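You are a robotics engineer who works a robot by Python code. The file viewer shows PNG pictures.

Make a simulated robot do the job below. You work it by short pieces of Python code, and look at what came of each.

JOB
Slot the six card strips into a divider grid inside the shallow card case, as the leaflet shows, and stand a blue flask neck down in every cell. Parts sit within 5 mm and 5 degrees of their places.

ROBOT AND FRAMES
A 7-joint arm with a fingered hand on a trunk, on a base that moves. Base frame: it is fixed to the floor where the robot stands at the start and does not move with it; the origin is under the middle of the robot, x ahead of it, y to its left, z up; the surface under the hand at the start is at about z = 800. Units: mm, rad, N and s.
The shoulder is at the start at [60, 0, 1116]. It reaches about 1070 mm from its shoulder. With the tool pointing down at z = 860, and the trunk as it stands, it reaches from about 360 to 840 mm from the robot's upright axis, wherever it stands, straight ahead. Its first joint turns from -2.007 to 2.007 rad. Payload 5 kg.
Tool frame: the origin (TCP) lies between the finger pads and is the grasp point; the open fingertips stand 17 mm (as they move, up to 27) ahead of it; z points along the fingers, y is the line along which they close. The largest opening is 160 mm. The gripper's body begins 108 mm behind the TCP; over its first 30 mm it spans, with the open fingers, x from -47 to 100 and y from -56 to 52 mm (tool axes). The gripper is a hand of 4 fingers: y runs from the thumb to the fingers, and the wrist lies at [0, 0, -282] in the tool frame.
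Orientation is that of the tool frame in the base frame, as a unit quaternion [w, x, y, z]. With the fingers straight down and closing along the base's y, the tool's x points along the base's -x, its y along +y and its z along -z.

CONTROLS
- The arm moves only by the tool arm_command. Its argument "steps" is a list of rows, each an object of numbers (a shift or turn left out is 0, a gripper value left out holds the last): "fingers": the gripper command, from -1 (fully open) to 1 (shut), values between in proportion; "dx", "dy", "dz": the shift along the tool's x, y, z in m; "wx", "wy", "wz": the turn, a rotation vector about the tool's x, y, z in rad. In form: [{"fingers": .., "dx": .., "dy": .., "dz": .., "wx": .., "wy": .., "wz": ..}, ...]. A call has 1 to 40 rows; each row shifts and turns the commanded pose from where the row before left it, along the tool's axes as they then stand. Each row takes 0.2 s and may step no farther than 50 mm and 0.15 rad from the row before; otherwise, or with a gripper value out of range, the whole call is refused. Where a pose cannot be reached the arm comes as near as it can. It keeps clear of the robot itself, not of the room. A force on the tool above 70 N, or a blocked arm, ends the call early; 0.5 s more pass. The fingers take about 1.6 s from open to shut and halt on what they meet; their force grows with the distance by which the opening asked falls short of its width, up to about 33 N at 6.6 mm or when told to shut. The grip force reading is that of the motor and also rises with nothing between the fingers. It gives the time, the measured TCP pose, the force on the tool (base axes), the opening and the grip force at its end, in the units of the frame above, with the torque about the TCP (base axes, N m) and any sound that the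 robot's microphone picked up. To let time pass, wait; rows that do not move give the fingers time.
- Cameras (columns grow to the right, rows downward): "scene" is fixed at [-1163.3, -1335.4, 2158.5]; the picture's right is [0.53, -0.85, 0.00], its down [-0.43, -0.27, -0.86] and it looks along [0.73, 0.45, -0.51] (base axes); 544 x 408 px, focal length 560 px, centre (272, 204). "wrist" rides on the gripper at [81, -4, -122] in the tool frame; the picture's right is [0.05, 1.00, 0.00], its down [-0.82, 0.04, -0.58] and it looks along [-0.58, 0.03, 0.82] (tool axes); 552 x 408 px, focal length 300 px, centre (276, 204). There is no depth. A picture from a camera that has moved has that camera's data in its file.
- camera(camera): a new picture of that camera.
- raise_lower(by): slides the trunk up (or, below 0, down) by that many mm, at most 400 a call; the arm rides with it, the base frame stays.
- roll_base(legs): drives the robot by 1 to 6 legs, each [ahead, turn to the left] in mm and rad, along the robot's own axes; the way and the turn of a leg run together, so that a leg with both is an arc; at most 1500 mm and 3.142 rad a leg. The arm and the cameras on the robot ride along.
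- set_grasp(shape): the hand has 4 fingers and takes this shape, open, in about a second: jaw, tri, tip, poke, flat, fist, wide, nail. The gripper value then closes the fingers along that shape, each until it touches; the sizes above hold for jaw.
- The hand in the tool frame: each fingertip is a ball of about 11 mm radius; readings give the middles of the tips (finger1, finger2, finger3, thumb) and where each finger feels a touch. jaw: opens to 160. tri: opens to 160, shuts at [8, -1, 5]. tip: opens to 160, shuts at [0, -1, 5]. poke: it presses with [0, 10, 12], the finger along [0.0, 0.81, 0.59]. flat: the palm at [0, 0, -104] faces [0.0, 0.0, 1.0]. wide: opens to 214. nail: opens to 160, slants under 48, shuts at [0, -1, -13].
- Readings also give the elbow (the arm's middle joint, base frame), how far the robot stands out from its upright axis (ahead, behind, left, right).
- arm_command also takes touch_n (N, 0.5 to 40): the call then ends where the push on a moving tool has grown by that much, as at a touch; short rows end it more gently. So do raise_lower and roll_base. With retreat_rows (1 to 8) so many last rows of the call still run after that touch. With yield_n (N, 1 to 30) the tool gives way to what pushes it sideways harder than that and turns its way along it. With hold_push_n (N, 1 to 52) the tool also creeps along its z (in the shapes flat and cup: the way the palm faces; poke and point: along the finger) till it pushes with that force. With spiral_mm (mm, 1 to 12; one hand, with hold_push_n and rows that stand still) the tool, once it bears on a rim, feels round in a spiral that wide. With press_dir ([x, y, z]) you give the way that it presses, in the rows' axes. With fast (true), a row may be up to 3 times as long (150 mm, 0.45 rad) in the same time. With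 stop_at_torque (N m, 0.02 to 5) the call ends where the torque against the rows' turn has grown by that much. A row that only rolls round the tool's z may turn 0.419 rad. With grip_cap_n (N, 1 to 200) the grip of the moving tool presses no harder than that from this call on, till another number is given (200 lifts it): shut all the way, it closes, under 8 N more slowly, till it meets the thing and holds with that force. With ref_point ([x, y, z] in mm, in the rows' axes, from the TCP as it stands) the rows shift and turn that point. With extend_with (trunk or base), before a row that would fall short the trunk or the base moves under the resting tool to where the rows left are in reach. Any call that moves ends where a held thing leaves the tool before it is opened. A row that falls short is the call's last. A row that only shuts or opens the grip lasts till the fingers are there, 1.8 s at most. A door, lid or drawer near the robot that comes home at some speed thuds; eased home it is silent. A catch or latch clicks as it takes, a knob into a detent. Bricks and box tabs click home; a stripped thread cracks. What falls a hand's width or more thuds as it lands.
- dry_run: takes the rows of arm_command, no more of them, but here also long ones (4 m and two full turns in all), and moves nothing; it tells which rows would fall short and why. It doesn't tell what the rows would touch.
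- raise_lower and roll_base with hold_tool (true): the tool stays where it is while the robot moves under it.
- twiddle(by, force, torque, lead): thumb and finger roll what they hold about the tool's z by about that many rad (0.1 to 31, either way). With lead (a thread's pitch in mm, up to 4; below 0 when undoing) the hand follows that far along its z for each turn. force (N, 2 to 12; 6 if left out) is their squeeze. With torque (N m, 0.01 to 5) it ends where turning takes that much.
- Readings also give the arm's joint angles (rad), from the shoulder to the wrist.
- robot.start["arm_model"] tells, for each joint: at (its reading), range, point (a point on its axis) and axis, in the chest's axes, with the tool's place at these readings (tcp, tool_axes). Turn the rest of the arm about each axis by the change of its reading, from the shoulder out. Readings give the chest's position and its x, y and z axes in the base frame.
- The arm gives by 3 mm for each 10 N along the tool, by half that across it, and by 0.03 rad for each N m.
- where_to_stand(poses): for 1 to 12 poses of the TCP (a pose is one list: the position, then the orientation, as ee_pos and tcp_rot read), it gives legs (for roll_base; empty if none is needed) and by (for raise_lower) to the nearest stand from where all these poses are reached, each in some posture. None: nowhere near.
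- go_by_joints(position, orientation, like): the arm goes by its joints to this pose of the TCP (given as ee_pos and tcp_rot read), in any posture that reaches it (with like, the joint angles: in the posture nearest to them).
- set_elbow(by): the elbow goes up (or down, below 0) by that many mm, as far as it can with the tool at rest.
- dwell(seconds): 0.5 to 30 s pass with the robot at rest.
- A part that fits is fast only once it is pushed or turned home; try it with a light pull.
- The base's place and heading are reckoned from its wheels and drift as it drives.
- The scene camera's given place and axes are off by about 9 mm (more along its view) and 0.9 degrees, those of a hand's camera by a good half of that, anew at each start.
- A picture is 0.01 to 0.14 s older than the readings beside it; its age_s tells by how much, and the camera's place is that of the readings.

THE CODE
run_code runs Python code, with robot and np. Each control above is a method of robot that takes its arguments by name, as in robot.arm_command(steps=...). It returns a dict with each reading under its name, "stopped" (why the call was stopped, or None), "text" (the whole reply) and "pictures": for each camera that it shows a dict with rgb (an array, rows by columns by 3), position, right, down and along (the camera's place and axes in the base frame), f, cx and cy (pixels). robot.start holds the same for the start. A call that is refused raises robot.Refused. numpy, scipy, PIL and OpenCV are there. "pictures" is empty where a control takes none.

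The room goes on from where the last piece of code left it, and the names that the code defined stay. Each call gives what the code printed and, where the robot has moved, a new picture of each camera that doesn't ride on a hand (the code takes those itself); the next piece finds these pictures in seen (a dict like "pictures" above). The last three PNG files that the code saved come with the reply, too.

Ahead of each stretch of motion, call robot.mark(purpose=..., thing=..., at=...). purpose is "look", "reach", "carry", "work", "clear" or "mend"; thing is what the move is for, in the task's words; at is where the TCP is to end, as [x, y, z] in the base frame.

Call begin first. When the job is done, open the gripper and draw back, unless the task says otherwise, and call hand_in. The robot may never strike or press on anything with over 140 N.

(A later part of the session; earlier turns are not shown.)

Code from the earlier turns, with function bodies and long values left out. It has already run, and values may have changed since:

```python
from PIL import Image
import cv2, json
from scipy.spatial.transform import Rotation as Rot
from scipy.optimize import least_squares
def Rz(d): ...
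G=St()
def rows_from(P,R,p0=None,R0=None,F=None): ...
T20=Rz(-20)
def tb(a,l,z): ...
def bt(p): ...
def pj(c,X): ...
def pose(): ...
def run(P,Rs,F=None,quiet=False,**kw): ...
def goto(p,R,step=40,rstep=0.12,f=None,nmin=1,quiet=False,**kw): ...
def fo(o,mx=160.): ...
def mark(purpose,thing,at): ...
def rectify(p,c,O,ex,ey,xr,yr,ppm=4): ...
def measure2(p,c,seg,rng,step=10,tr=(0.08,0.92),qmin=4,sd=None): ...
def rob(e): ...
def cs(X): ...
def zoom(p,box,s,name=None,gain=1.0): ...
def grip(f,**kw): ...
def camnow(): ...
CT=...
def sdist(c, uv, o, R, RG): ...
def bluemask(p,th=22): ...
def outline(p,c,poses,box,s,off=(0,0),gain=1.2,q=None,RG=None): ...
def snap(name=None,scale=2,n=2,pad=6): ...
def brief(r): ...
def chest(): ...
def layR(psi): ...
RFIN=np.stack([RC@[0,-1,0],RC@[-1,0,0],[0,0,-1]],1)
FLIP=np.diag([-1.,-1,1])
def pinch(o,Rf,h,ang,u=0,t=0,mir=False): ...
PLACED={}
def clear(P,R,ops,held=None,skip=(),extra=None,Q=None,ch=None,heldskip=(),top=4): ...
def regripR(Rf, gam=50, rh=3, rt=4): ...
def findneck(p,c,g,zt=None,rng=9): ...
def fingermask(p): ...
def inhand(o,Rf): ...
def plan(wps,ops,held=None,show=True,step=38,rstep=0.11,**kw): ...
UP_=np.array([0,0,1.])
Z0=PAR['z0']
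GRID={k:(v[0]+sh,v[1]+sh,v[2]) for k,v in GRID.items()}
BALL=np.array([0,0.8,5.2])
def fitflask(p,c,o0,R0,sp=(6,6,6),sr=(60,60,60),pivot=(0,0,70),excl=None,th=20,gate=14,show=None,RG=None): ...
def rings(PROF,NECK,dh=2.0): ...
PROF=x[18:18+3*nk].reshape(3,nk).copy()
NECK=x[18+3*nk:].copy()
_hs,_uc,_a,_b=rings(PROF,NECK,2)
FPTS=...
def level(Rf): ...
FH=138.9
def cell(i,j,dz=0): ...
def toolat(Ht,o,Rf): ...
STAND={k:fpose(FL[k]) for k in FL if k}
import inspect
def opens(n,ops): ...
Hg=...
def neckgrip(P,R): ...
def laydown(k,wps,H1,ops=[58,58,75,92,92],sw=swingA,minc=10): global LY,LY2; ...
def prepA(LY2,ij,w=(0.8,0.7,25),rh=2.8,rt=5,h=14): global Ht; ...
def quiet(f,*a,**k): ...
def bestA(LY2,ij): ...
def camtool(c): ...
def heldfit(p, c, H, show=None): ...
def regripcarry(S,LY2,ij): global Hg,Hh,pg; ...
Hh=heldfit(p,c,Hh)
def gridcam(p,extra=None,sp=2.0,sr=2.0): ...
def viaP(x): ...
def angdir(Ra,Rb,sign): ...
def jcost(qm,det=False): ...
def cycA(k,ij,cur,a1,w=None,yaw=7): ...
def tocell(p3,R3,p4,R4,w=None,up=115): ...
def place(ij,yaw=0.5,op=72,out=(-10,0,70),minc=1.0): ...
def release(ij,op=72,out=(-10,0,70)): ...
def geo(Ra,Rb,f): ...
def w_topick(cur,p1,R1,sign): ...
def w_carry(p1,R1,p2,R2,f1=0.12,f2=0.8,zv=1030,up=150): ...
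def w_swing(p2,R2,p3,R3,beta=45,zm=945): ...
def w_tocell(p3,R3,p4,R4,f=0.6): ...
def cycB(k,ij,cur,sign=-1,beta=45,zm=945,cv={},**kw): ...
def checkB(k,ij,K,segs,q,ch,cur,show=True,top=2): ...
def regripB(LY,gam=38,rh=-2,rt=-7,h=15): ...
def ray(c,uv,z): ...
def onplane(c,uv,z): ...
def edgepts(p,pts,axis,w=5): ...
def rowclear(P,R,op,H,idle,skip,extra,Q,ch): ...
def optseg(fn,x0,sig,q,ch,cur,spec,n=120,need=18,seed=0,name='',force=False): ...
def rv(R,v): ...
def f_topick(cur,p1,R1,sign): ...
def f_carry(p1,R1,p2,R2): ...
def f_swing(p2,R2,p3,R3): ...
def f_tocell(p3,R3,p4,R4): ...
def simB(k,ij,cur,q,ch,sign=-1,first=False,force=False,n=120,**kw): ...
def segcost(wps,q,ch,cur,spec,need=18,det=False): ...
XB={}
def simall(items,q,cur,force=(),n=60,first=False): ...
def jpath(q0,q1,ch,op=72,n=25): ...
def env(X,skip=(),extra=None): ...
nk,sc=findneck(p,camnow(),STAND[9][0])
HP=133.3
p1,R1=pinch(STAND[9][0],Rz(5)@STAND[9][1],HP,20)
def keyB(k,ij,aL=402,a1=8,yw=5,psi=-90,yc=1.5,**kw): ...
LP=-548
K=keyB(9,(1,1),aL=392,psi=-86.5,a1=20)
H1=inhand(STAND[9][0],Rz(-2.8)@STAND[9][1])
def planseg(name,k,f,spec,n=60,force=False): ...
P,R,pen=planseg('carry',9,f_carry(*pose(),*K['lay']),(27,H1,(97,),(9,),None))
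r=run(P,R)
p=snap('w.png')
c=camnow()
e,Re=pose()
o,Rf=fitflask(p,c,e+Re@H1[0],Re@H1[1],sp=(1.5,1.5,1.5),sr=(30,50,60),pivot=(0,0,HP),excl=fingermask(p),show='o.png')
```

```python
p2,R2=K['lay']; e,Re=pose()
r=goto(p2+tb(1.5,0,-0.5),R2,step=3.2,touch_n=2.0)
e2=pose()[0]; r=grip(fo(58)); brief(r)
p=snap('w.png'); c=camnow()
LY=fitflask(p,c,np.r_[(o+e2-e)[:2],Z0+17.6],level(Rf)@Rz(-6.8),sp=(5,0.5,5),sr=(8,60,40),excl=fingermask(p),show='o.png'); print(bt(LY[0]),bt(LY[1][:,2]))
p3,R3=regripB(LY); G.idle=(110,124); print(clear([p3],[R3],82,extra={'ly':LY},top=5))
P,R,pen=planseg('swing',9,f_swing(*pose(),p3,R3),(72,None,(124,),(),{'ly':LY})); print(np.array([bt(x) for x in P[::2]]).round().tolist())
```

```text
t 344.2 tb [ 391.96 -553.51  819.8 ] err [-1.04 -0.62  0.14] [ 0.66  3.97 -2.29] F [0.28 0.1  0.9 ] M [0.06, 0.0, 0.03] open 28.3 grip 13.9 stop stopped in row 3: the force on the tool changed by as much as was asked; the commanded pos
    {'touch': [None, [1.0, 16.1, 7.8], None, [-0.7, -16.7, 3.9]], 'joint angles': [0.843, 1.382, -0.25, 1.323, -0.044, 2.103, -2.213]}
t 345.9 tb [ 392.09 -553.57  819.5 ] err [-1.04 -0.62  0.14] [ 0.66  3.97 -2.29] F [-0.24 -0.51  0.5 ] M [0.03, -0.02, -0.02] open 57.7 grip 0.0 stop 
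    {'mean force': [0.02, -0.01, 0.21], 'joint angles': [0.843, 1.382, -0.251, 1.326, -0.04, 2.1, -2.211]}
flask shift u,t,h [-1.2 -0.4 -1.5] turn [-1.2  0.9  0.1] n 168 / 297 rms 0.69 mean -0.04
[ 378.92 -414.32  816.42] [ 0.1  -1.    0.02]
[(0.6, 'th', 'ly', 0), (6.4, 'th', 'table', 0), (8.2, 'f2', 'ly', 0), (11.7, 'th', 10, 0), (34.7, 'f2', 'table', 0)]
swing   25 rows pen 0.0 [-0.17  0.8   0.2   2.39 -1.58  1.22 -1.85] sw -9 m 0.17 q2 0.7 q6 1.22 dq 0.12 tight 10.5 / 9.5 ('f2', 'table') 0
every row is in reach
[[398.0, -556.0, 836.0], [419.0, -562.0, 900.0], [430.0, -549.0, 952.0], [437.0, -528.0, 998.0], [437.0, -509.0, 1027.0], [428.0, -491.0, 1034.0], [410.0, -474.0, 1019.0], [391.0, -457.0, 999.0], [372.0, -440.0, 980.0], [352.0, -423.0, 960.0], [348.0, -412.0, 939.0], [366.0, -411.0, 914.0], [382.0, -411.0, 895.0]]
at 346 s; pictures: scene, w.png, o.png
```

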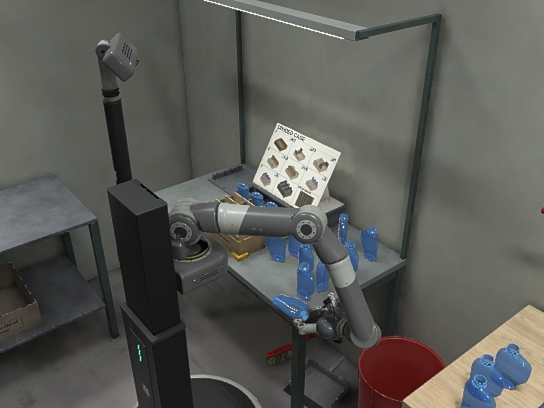

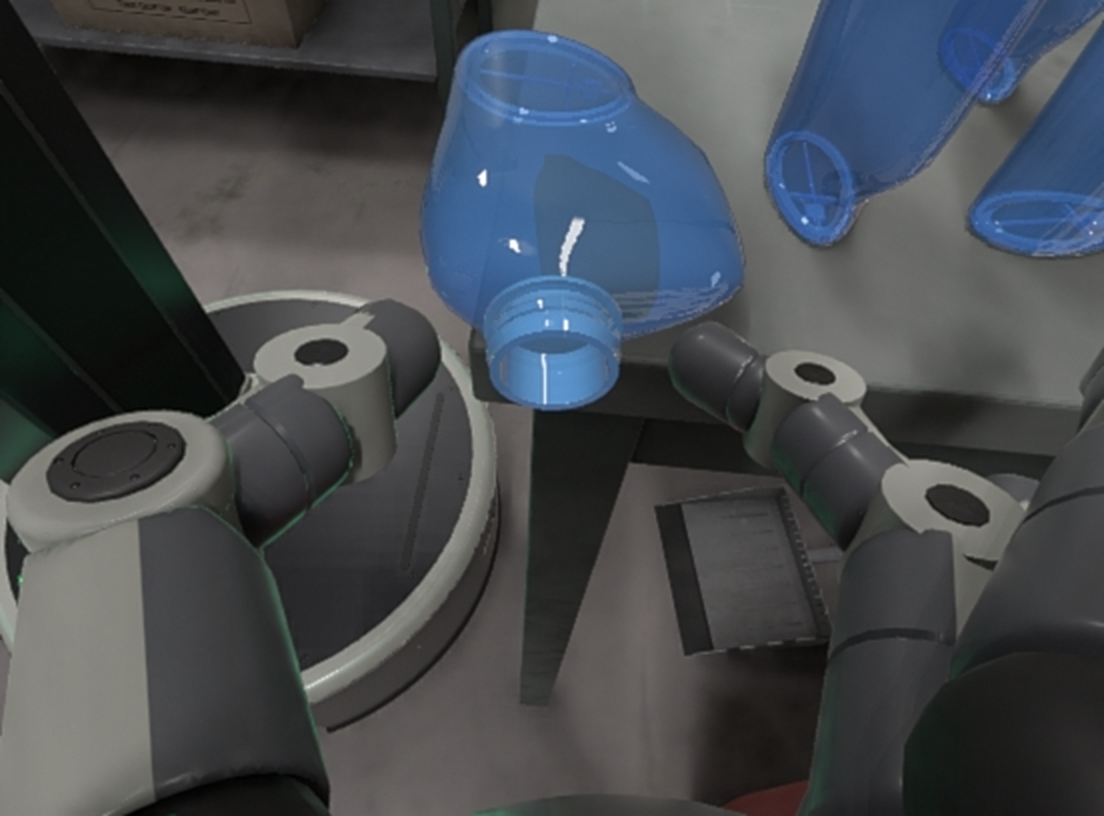

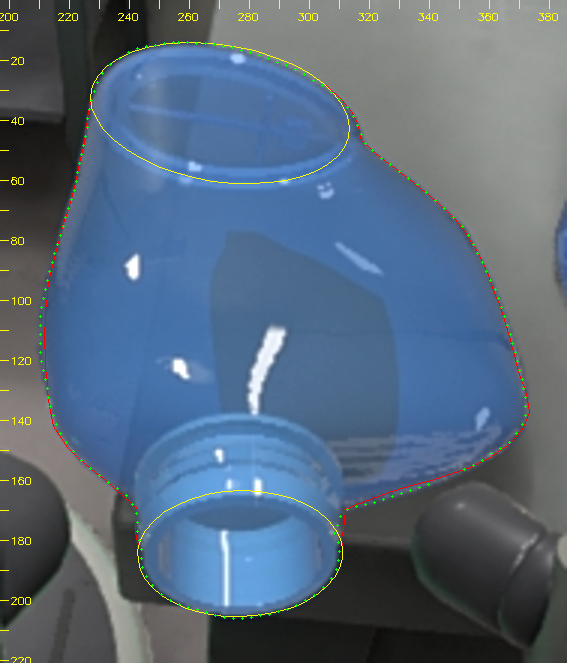

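```python
print(np.round(_hs[:16],1),np.round((_uc+_a)[:16],1),np.round((_uc-_a)[:16],1),sep='\n')
print('phase A in-hand: thumb,finger in flask frame',[(Hh[1].T@(np.array(t)-Hh[0])).round(1) for t in ([0,-41,3.5],[0,41,6],[-30,95,4.6])])
for h,rt in ((15,-7),(12,-7),(12,-5),(10,-5),(13,-4)):
    p3,R3=regripB(LY,h=h,rt=rt); H=(R3.T@(LY[0]-p3),R3.T@LY[1]); G.idle=(95,110,124); p4,R4=toolat(H,cell(1,1,-2),Rz(1.5)@RFIN)
    print(h,rt,[(H[1].T@(np.array(t)-H[0])).round(1).tolist() for t in ([0,-41,3.5],[0,41,6])],clear([p3],[R3],82,extra={'ly':LY},top=2),clear([p4],[R4],70,top=3))
```

```text
[ 0.   1.   2.   4.   6.   8.  10.1 12.1 14.1 16.1 18.1 20.1 22.2 24.2 26.2 28.2]
[30.8 32.4 33.3 33.3 33.2 33.3 33.5 33.8 34.3 34.9 35.9 37.2 38.4 39.9 41.6 43.5]
[-34.6 -34.2 -34.  -34.2 -34.4 -34.5 -34.5 -34.5 -34.5 -34.5 -34.5 -34.5 -34.5 -34.5 -34.6 -34.7]
phase A in-hand: thumb,finger in flask frame [array([-44.3,  -2.1,  14.5]), array([36.5, 10.4,  8. ]), array([88. , 40.3, 24.6])]
15 -7 [[40.7, 6.4, 18.8], [-40.6, -1.6, 10.8]] [(0.6, 'th', 'ly', 0), (6.4, 'th', 'table', 0)] [(4.7, 'f1', 'case', 0), (5.6, 'f3', 'c00', 0), (6.6, 'th', 'case', 0)]
12 -7 [[40.7, 6.4, 15.8], [-40.6, -1.6, 7.8]] [(2.4, 'th', 'ly', 0), (6.4, 'th', 'table', 0)] [(7.7, 'f1', 'case', 0), (8.2, 'f3', 'c00', 0), (9.6, 'th', 'case', 0)]
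12 -5 [[40.8, 6.5, 14.3], [-40.7, -1.6, 9.2]] [(3.6, 'th', 'ly', 0), (6.4, 'th', 'table', 0)] [(4.3, 'f1', 'case', 0), (5.2, 'f3', 'c00', 0), (10.3, 'th', 'c12', 0)]
10 -5 [[40.8, 6.5, 12.3], [-40.7, -1.6, 7.2]] [(4.7, 'th', 'ly', 0), (6.4, 'th', 'table', 0)] [(6.3, 'f1', 'case', 0), (6.9, 'f3', 'c00', 0), (10.4, 'th', 'c12', 0)]
13 -4 [[40.8, 6.5, 14.6], [-40.7, -1.6, 10.9]] [(3.6, 'th', 'ly', 0), (6.4, 'th', 'table', 0)] [(1.6, 'f1', 'case', 0), (2.9, 'f3', 'c00', 0), (10.4, 'th', 'c12', 0)]
at 346 s; pictures: none, as the robot has not moved
```

```python
def regripB(LY,gam=38,rh=-2,rt=-5.5,h=11.5):
    o,Rf=LY; L=level(Rf); R=regripR(L,gam,rh,rt)@FLIP; b=o+Rf@[-0.5,0,h]; b[2]=Z0+18.5; return b-R@BALL,R
p3,R3=regripB(LY)
P,R,pen=planseg('swing',9,f_swing(*pose(),p3,R3),(76,None,(124,),(),{'ly':LY})); assert pen<1
mark('reach','blue flask',p3); r=run(P,R,opens(len(P),[58,58,70,84,84]))
p=snap('w.png'); c=camnow()
LY2=fitflask(p,c,*LY,sp=(4,1.0,4),sr=(15,50,80),excl=fingermask(p),show='o.png'); print(bt(LY2[0]),bt(LY2[1][:,0]),bt(LY2[1][:,2]))
```

```text
swing   25 rows pen 0.0 [-0.19  0.79  0.21  2.41 -1.6   1.21 -1.84] sw -9 m 0.16 q2 0.7 q6 1.21 dq 0.12 tight 18.1 / 17.7 ('f3', 11) 5
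every row is in reach
t 351.3 tb [ 380.91 -406.48  895.6 ] err [0.09 1.   0.61] [-0.11 -3.57 -1.79] F [-0.5  -0.39 -0.1 ] M [-0.01, -0.04, 0.01] open 83.6 grip 0.0 stop 
    {'joint angles': [-0.197, 0.791, 0.199, 2.407, -1.592, 1.208, -1.833]}
flask shift u,t,h [-1.5  0.3  2.1] turn [-0.2 -0.5 -0.3] n 157 / 272 rms 0.51 mean -0.02
[ 378.19 -416.47  816.68] [ 0.99  0.09 -0.12] [ 0.09 -1.    0.02]
at 351 s; pictures: scene, w.png, o.png
```

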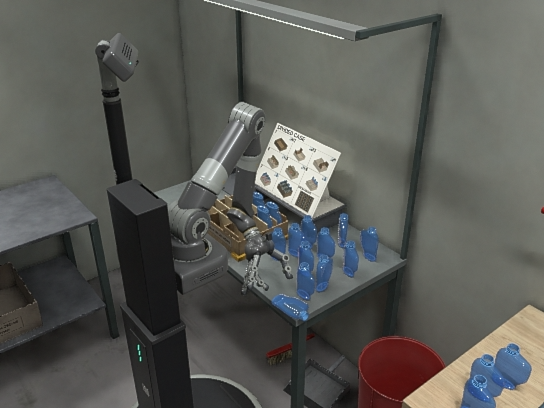

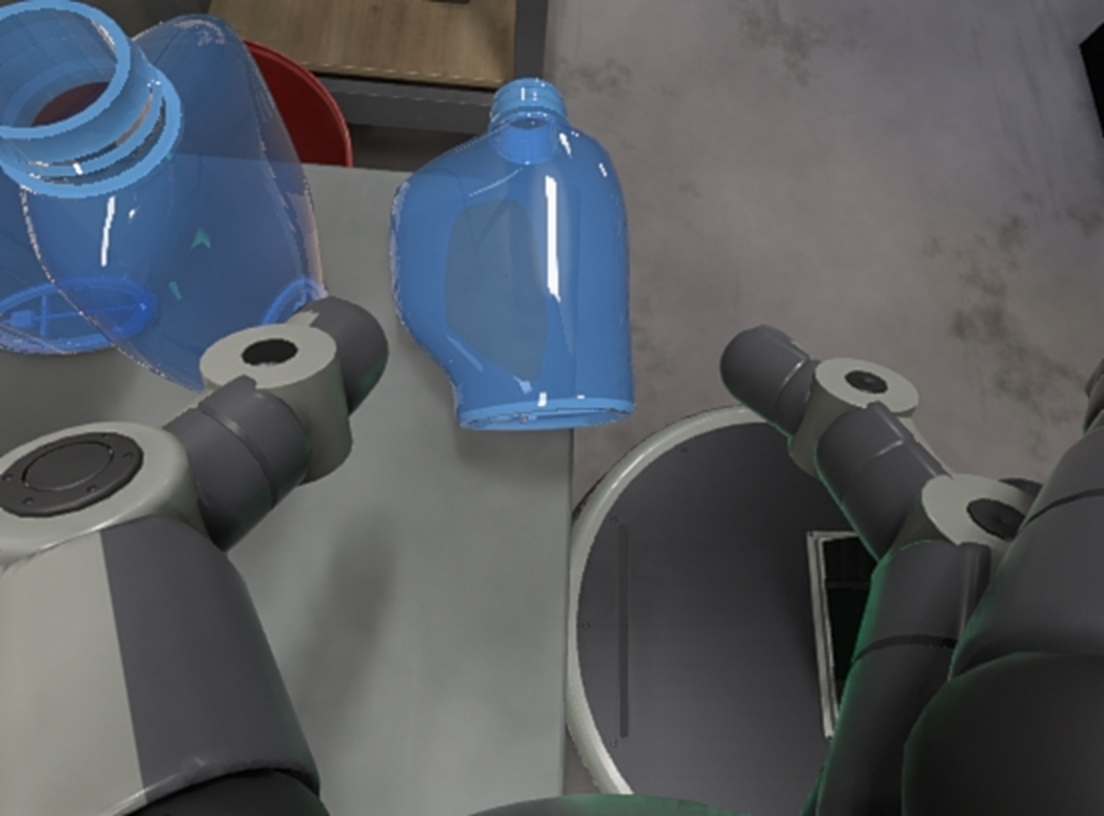

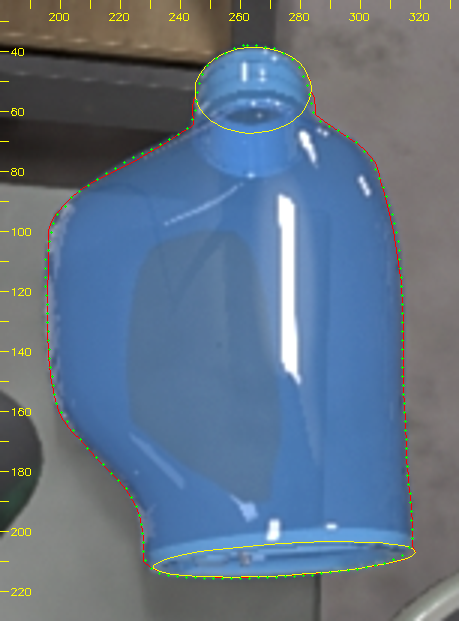

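```python
def regripgo(LY2,op=84):
    global Hg
    p3,R3=regripB(LY2); G.idle=(110,124)
    P,R,ok,cl=plan([(p3-R3[:,2]*8+UP_*22,R3,15),(p3,R3)],op,step=26,extra={'ly':LY2},top=4); assert ok and cl[0][0]>2
    r=run(P,R,quiet=True); print('touch',r.get('touch'),bt(r['force']),G.err[0])
    r=grip(fo(73),grip_cap_n=12); r=grip(fo(56),grip_cap_n=12); t=r.get('touch'); print(r['opening'],r['grip_force'],t,bt(r['force']))
    p=snap('w.png'); p['fm']=fingermask(p)
    o,Rf=fitflask(p,camnow(),*LY2,sp=(4,1.5,4),sr=(15,60,100),pivot=(0,0,10),excl=p['fm'],show='o.png'); Hg=inhand(o,Rf)
    print('tips in flask frame',[(Hg[1].T@(np.array(x)-Hg[0])).round(1).tolist() for x in (r['fingertips'][3],r['fingertips'][1])])
    assert 56<r['opening']<68 and r['grip_force']>8 and t and t[1] and t[3],'grip?'
    return p
pg=regripgo(LY2)
p4,R4=toolat(Hg,cell(1,1,-2),Rz(1.5)@RFIN); G.idle=(95,110,124); print(clear([p4],[R4],60,top=5))
```

```text
4 rows; every row is in reach | q [-0.2   1.01  0.14  2.32 -1.71  1.15 -1.67] margin 0.17 [(4.3, 'th', 'ly', 3), (6.4, 'th', 'table', 3), (9.3, 'f2', 'ly', 3), (14.1, 'th', 10, 3)]
touch None [ 0.26 -0.44 -0.4 ] [0.03 1.91 0.14]
62.0 12.3 [None, [2.9, 33.1, 5.0], None, [-0.7, -36.0, 9.0]] [ 0.74 -0.58 -0.6 ]
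flask shift u,t,h [-0.  -1.8  0.1] turn [-1.3 -0.3 -2.1] n 154 / 233 rms 0.69 mean -0.06
tips in flask frame [[43.2, 9.7, 14.1], [-39.5, -1.2, 7.7]]
[(5.3, 'f1', 'case', 0), (6.5, 'f3', 'c00', 0), (12.7, 'th', 'case', 0), (15.2, 'th', 'c12', 0), (18.8, 'f2', 'case', 0)]
at 355 s; pictures: scene, w.png, o.png
```

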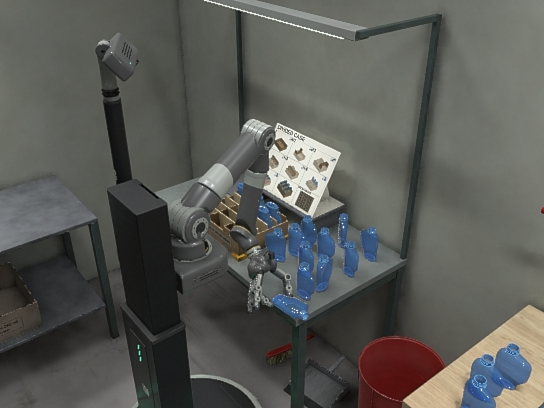

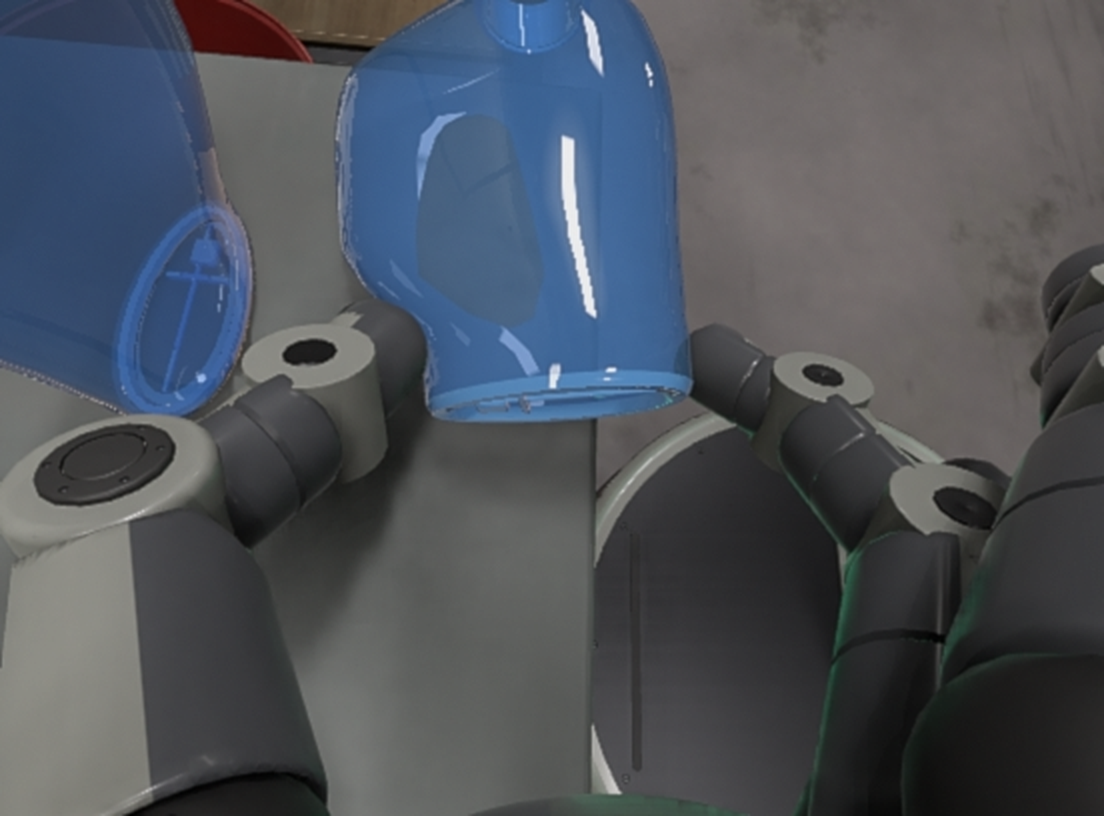

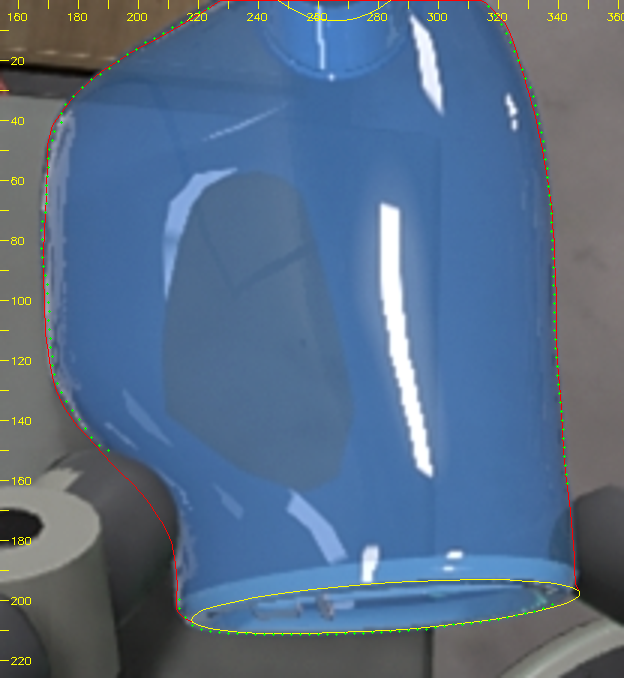

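```python
def gripfits(pg,LY2):
    c=camnow()
    Hc=inhand(*fitflask(pg,c,*LY2,sp=(4,0.1,4),sr=(1,60,100),pivot=(0,0,10),excl=pg['fm']))
    return Hc,Hg
Hc,Hfree=gripfits(pg,LY2)
p4,R4=toolat(Hc,cell(1,1,-2),Rz(1.5)@RFIN)
P,R,pen=planseg('tocell',9,f_tocell(*pose(),p4,R4),(60,Hc,(97,),(),None)); print(np.array([bt(x) for x in P[::2]]).round().tolist()); assert pen<1
mark('carry','blue flask',p4); r=run(P,R)
p=snap('w.png'); c=camnow(); e,Re=pose()
a=outline(p,c,list(PLACED.values())+[(e+Re@Hfree[0],Re@Hfree[1])],(0,0,552,408),2)
for n,s in GRID.items():
    X=np.linspace(s[0],s[1],20); X=X[((X-c[0])@c[1][:,2])>30]
    if len(X)>1: cv2.polylines(a,[(pj(c,X)*2).astype(np.int32)],False,(0,255,0),1)
Image.fromarray(a).save('o.png')
```

```text
flask shift u,t,h [ 0.4  0.  -0. ] turn [-0.  -0.6 -2.1] n 154 / 233 rms 0.82 mean -0.13
tocell  20 rows pen 0.0 [-0.52  0.5   0.39  1.95 -1.56  0.8   0.28] sw -11 m 0.13 q2 0.17 q6 0.78 dq 0.22 tight -2.6 / -3.6 ('flask', 'table') 0
every row is in reach
[[380.0, -423.0, 841.0], [388.0, -397.0, 903.0], [400.0, -358.0, 954.0], [417.0, -304.0, 992.0], [435.0, -244.0, 1024.0], [458.0, -183.0, 1049.0], [488.0, -121.0, 1066.0], [523.0, -58.0, 1074.0], [561.0, 5.0, 1079.0], [598.0, 65.0, 1073.0]]
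t 359.2 tb [ 599.97   65.37 1055.9 ] err [-0.37  0.38  1.47] [-0.49 -1.3   0.85] F [-0.1   0.28 -0.2 ] M [-0.0, 0.01, -0.02] open 59.6 grip 12.1 stop 
    {'touch': [None, [2.0, 32.3, 5.8], None, [-1.3, -34.7, 7.9]], 'joint angles': [-0.524, 0.504, 0.387, 1.941, -1.559, 0.805, 0.272]}
at 359 s; pictures: scene, w.png, o.png
```

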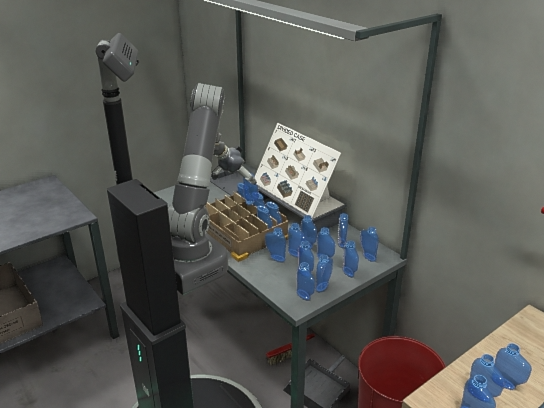

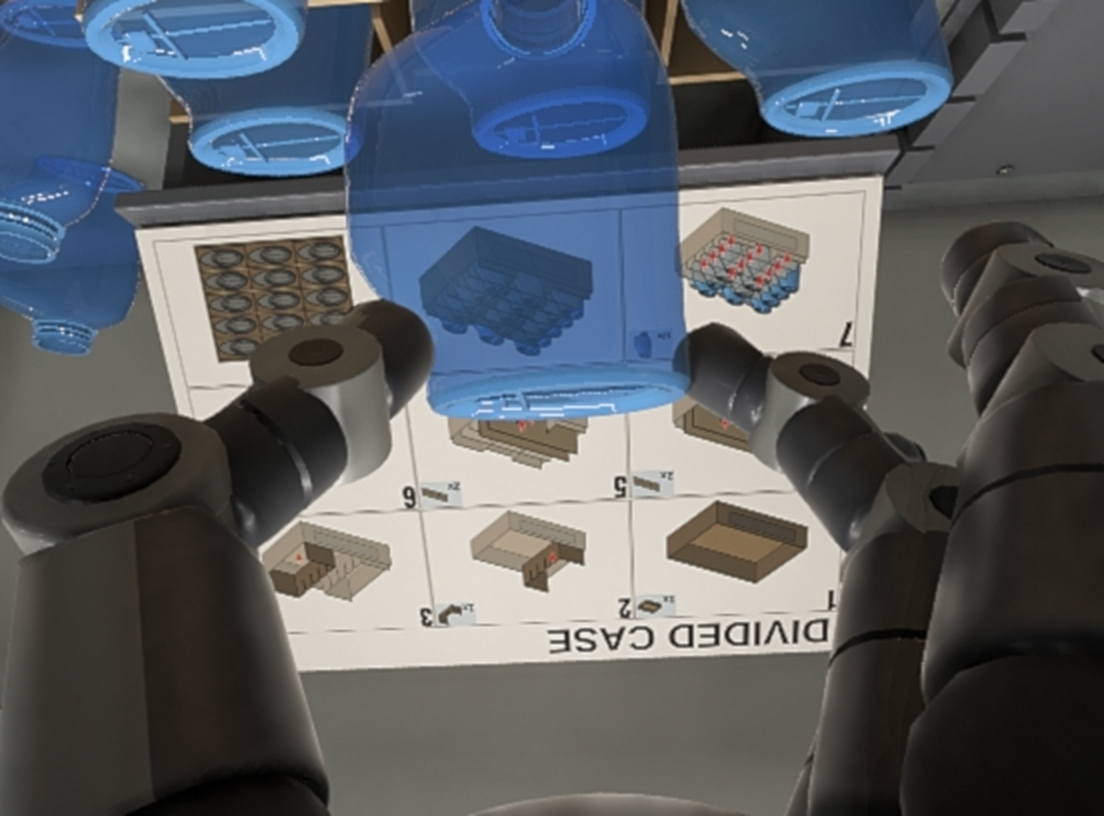

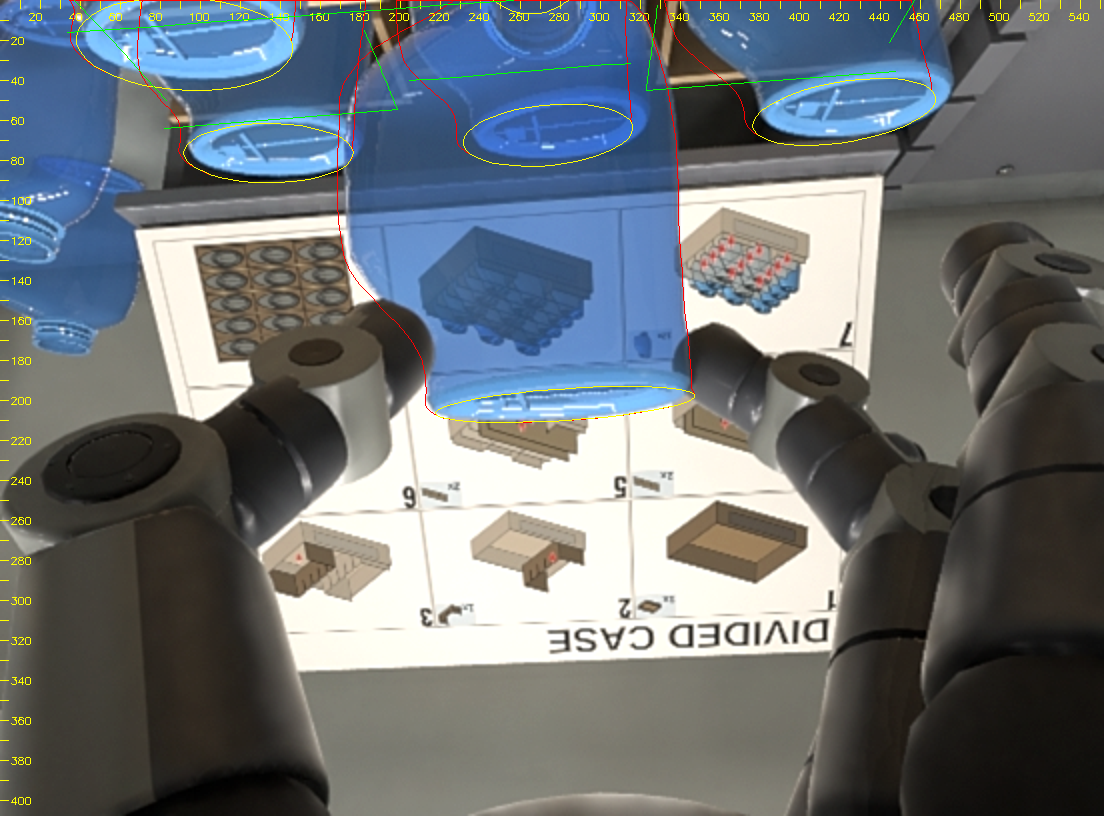

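```python
a=np.hstack([zoom(pg,(160,0,360,225),4,gain=1.2),zoom(p,(160,0,360,225),4,gain=1.2)]); Image.fromarray(a).save('o.png')
print(G.last['fingertips'],G.log[-2]['fingertips'])
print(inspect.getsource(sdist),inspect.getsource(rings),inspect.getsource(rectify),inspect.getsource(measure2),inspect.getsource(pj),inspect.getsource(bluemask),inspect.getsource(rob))
```

```text
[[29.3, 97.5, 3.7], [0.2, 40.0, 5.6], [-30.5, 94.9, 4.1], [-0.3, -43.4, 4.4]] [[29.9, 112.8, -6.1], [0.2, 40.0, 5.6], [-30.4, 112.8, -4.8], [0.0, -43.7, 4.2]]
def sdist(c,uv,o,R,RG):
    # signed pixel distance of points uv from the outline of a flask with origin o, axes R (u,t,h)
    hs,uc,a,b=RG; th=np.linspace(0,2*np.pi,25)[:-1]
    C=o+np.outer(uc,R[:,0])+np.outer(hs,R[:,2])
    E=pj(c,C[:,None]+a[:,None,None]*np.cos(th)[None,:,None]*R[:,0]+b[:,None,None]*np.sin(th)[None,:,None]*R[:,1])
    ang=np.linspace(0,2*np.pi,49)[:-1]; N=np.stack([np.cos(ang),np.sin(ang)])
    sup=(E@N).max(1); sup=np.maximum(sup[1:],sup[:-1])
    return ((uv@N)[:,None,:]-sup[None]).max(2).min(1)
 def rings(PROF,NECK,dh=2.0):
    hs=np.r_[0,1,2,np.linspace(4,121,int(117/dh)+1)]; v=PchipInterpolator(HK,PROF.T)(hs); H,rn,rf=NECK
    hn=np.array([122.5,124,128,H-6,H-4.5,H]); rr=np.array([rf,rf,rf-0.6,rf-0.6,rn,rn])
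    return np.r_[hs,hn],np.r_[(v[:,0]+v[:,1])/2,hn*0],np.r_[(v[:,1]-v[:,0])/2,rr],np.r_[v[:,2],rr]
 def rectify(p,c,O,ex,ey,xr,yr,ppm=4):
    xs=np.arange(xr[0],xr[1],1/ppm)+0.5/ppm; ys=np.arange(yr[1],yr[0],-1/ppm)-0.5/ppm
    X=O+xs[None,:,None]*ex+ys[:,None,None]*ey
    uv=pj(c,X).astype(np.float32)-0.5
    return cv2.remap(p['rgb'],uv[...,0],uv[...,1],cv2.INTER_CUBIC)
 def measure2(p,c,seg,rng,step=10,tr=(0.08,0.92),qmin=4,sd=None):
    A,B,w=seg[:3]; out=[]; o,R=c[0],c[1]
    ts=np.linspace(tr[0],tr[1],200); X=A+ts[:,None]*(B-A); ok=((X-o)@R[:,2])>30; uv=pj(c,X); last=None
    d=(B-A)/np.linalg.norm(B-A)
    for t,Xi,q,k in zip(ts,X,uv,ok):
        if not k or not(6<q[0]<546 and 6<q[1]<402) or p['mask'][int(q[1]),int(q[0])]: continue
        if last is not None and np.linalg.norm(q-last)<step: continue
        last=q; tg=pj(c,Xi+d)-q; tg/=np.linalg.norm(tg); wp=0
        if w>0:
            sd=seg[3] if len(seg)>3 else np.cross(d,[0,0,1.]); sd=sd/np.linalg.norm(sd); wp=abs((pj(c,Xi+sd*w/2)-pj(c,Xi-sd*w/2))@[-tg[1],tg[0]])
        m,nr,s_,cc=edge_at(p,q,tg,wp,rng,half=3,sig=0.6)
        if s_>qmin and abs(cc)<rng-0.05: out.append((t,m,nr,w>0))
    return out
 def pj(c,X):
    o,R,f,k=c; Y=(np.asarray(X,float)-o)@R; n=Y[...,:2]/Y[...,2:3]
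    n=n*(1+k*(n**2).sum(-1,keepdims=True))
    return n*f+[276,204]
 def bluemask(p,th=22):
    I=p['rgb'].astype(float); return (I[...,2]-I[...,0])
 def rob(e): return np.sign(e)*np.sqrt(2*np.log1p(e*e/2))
at 359 s; pictures: o.png
```

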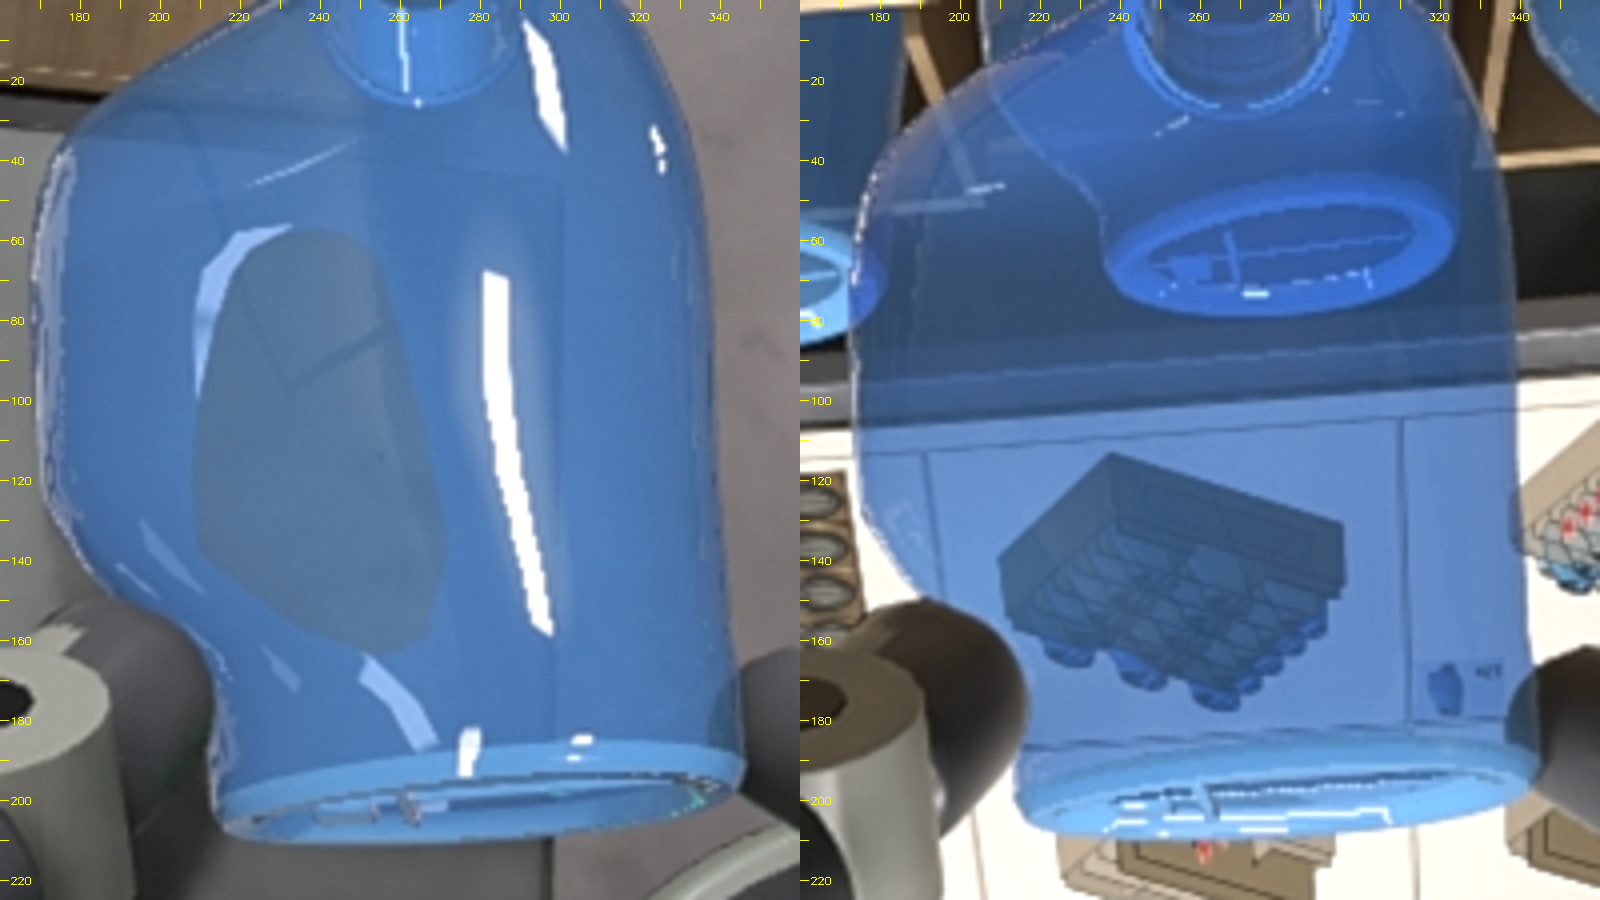

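```python
from scipy.ndimage import map_coordinates,gaussian_filter1d
def silpts(c,o,R,RG,every=4,s=4):
    hs,uc,aa,b=RG; th=np.linspace(0,2*np.pi,49); C=o+np.outer(uc,R[:,0])+np.outer(hs,R[:,2])
    E=(pj(c,C[:,None]+aa[:,None,None]*np.cos(th)[None,:,None]*R[:,0]+b[:,None,None]*np.sin(th)[None,:,None]*R[:,1])+100)*s
    m=np.zeros((608*s,752*s),np.uint8)
    for i in range(len(hs)-1): cv2.fillConvexPoly(m,cv2.convexHull(np.vstack([E[i],E[i+1]]).round().astype(np.int32)),1)
    cn=cv2.findContours(m,cv2.RETR_EXTERNAL,cv2.CHAIN_APPROX_NONE)[0]
    if not cn: return np.zeros((0,2)),np.zeros((0,2))
    x=gaussian_filter1d(max(cn,key=len)[:,0].astype(float),6,axis=0,mode='wrap'); t=np.roll(x,-4,0)-np.roll(x,4,0); t/=np.linalg.norm(t,axis=1,keepdims=True)+1e-9
    x=x/s-100; n=np.c_[-t[:,1],t[:,0]]
    if ((x-x.mean(0))*n).sum()<0: n=-n
    return x[::every*s],n[::every*s]
def edges(p,x,n,rng,excl=None,gmin=7):
    I=p['rgb'].astype(float); ss=np.arange(-rng-1,rng+1.01,0.25); out=[]
    for a,nn in zip(x,n):
        if not(3<a[0]<549 and 3<a[1]<405) or (excl is not None and excl[int(a[1]),int(a[0])]): continue
        tg=np.array([-nn[1],nn[0]]); X=a+ss[:,None,None]*nn+np.array([-1,0,1])[None,:,None]*tg-0.5
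        v=np.stack([map_coordinates(I[...,k],[X[...,1],X[...,0]],order=1,mode='nearest').mean(1) for k in range(3)],1)
        g=np.linalg.norm(gaussian_filter1d(v,2.5,axis=0,order=1),axis=1)*4; w=g*np.exp(-0.5*(ss/(rng*0.9))**2); j=w[4:-4].argmax()+4
        if g[j]>gmin and 4<j<len(ss)-5: out.append(a+ss[j]*nn)
    return np.array(out).reshape(-1,2)
RG3=rings(PROF,NECK,3)
def edgefit(p,c,o0,R0,sp=(2,2,2),sr=(50,50,100),pivot=(0,0,10),rngs=(6,3,2),show=None):
    pivot=np.array(pivot,float); x=np.zeros(6)
    def T(x):
        R=R0@Rot.from_rotvec(x[3:]/1000).as_matrix(); return o0+R0@(pivot+x[:3])-R@pivot,R
    for rng in rngs:
        q=edges(p,*silpts(c,*T(x),RG3),rng,p['fm'])
        x=least_squares(lambda x:np.r_[rob(sdist(c,q,*T(x),RG3)/max(0.6,rng/4))*0.7,x[:3]/sp,x[3:]/sr],x,x_scale=[1,1,1,10,10,10],jac='3-point').x
    d=sdist(c,q,*T(x),RG3); print('edge shift u,t,h',x[:3].round(1),'turn',np.degrees(x[3:]/1000).round(1),'n',len(q),'rms',d.std().round(2),'mean',d.mean().round(2))
    if show: Image.fromarray(outline(p,c,[T(x)],(150,0,380,230),4,gain=1.1,q=q)).save(show)
    return T(x)
def toolcam(): return CT[0],CT[1],300.2,0.
p['fm']=fingermask(p)
Hf0=edgefit(pg,toolcam(),*Hc,show='o1.png'); Hf1=edgefit(p,toolcam(),*Hc,show='o.png')
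```

```text
edge shift u,t,h [ 0.1 -0.9  0.2] turn [-1.2 -0.  -1.5] n 112 rms 0.61 mean -0.01
edge shift u,t,h [ 0.6 -0.5  0.9] turn [ 0.4 -0.9 -3.6] n 112 rms 0.68 mean -0.04
at 359 s; pictures: o1.png, o.png
```

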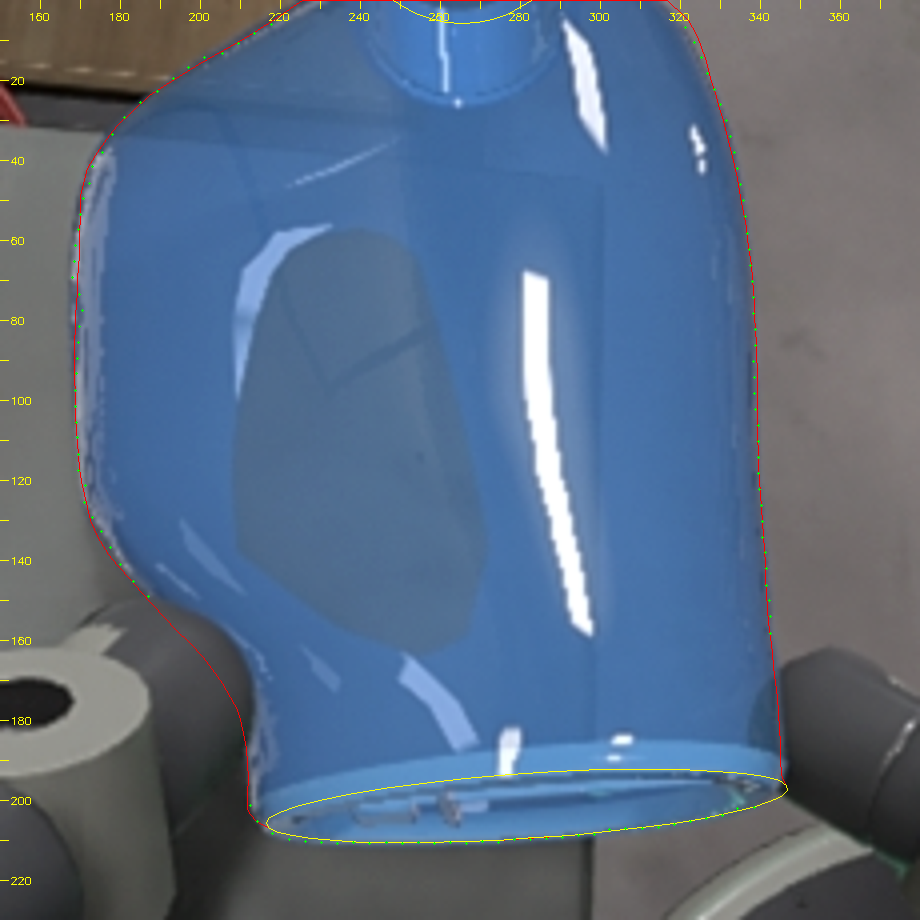

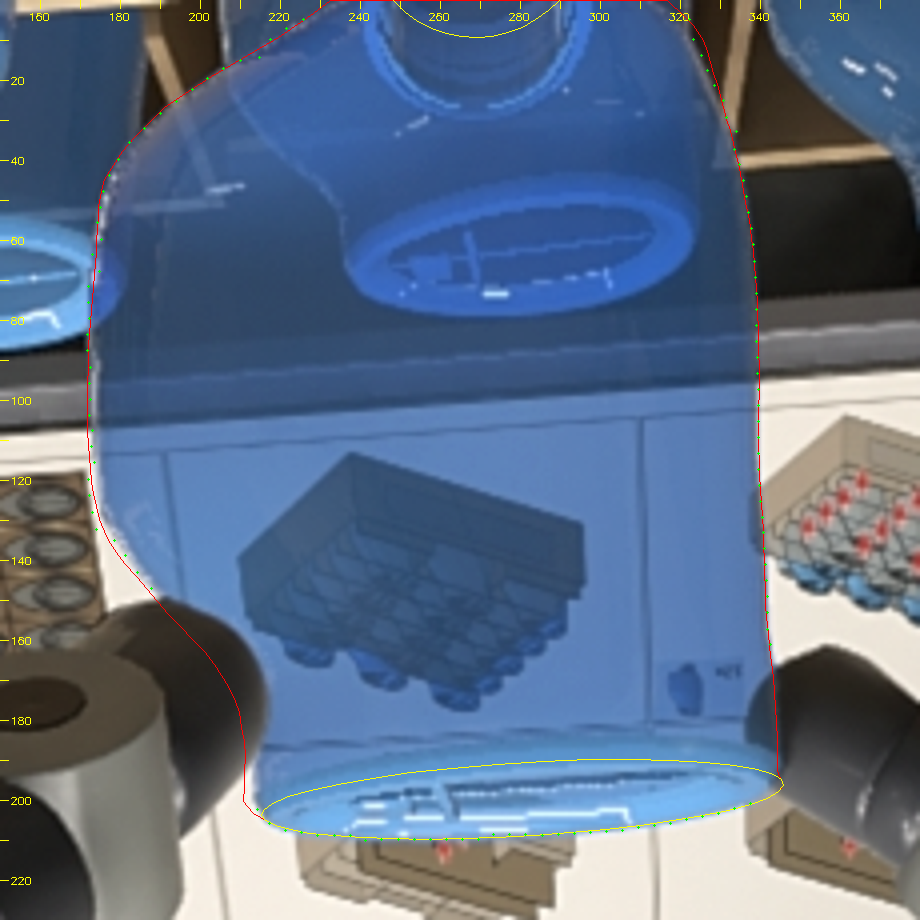

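```python
def delta(Hc,Ha,Hb):
    # Hc moved as Ha->Hb
    dR=Hb[1]@Ha[1].T; return Hb[0]+dR@(Hc[0]-Ha[0]),dR@Hc[1]
RIMG=tuple(v[:4] for v in rings(PROF,NECK,2))
def cmove(c,x,piv):
    dR=Rot.from_rotvec(x[3:]/1000).as_matrix(); return (piv+dR@(c[0]-piv)+x[:3],dR@c[1])+tuple(c[2:])
def worldcam(p,c0,sp=(2,2,1),sr=(2.5,2.5,3),rngs=(4,2.5,2),held=None,coarse=0,show=None):
    p['fm']=fingermask(p); x=np.zeros(6); piv=c0[0]; sp=np.array(sp,float); sr=np.array(sr,float)
    p['mask']=p['fm']|cv2.dilate((bluemask(p)>8).astype(np.uint8),np.ones((7,7),np.uint8)); ex=p['fm'].copy()
    if held is not None:
        xs,_=silpts(toolcam(),*held,RG3,every=1); cv2.polylines(ex,[xs.astype(np.int32)],True,1,9)
    vis={k:v for k,v in PLACED.items() if (v[0]-c0[0])@c0[1][:,2]>60 and (np.abs(pj(c0,v[0])-[276,204])<[300,215]).all()}
    if coarse:
        I=cv2.GaussianBlur(p['rgb'].astype(np.float32),(0,0),0.8); L=I[...,1]+I[...,2]; best=(-1e9,)
        S=[silpts(c0,*v,RIMG,every=3) for v in vis.values()]; dep=[(v[0]-c0[0])@c0[1][:,2] for v in vis.values()]
        for da in np.arange(-coarse,coarse+0.1,1.):
            for dl in np.arange(-coarse,coarse+0.1,1.):
                c=cmove(c0,np.r_[tb(da,dl,0),0,0,0],piv); sc=0
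                for (xx,nn),v in zip(S,vis.values()):
                    y=xx+pj(c,v[0])-pj(c0,v[0]); k=(y[:,1]>3)&(y[:,0]>3)&(y[:,0]<548); f=lambda z:map_coordinates(L,[z[k,1]-.5,z[k,0]-.5],order=1,mode='nearest'); sc+=np.clip(f(y-1.5*nn)-f(y+1.5*nn),-60,60).sum()
                best=max(best,(sc,da,dl))
        x[:3]=tb(best[1],best[2],0)
    for rng in rngs:
        c=cmove(c0,x,piv); Qs={k:edges(p,*silpts(c,*v,RIMG),rng,ex,gmin=10) for k,v in vis.items()}; Qs={k:v for k,v in Qs.items() if len(v)>5}
        M={n:measure2(p,c,s,rng,step=12) for n,s in GRID.items()}; M={n:(np.array([y[0] for y in m]),np.array([y[1] for y in m]),np.array([y[2] for y in m]),0.3 if m[0][3] else 0.5) for n,m in M.items() if m}
        def rs(x,det=False):
            c=cmove(c0,x,piv); de={n:((pj(c,GRID[n][0]+t[:,None]*(GRID[n][1]-GRID[n][0]))-m)*nr).sum(1) for n,(t,m,nr,sg) in M.items()}; dr={k:sdist(c,q,*vis[k],RIMG) for k,q in Qs.items()}
            if det: return {n:(len(e),round(float(np.median(e)),1)) for n,e in de.items()},{n:(len(e),round(float(e.mean()),1),round(float(e.std()),1)) for n,e in dr.items()}
            return np.concatenate([rob(de[n]/M[n][3]) for n in M]+[rob((d-np.mean(d)*0.7)/1.0)*0.5 for d in dr.values()]+[(x[:3]@T20)/sp,(x[3:]@T20)/sr])
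        x=least_squares(rs,x,jac='3-point').x
    c=cmove(c0,x,piv); print('cam',bt(x[:3]).round(1),bt(x[3:]).round(1),*rs(x,True))
    if show:
        a=outline(p,c,list(vis.values()),(0,0,552,408),2,RG=RIMG,q=np.vstack(list(Qs.values())) if Qs else None)
        for n,s in GRID.items():
            X=np.linspace(s[0],s[1],20); X=X[((X-c[0])@c[1][:,2])>30]
            if len(X)>1: cv2.polylines(a,[(pj(c,X)*2).astype(np.int32)],False,(255,0,255),1)
        Image.fromarray(a).save(show)
    return c
Hh=delta(Hc,Hf0,Hf1)
c=worldcam(p,camnow(),sp=(10,10,1),sr=(2.5,2.5,15),held=Hf1,coarse=10,show='o.png')
ec,Rec=camtool(c); e,Re=pose(); print('tool by picture - est',bt(ec-e),bt(Rot.from_matrix(Rec@Re.T).as_rotvec()*1000))
oc,Rc=ec+Rec@Hh[0],Rec@Hh[1]; print('base',cs(oc)-cs(cell(1,1)),'neck',cs(oc+Rc[:,2]*FH)-cs(cell(1,1,-FH)),np.degrees(Rot.from_matrix(RFIN.T@Rc).as_rotvec()))
```

```text
cam [ 3.9 -5.4 -0.1] [ 0.1 -0.6 -2.1] {'Lt0': (2, 0.0), 'Lwt2': (3, 0.1), 'Rt4': (1, 0.3)} {'c00': (53, -0.4, 0.8), 'c01': (37, -0.3, 0.5), 'c02': (43, -0.1, 0.6), 'c12': (37, -0.5, 0.6)}
tool by picture - est [ 3.89 -5.69 -0.06] [ 0.11 -0.64 -2.05]
base [  3.11  -6.26 117.84] neck [  6.98  -3.8  117.92] [ 1.63 -0.97 -3.53]
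at 359 s; pictures: o.png
```

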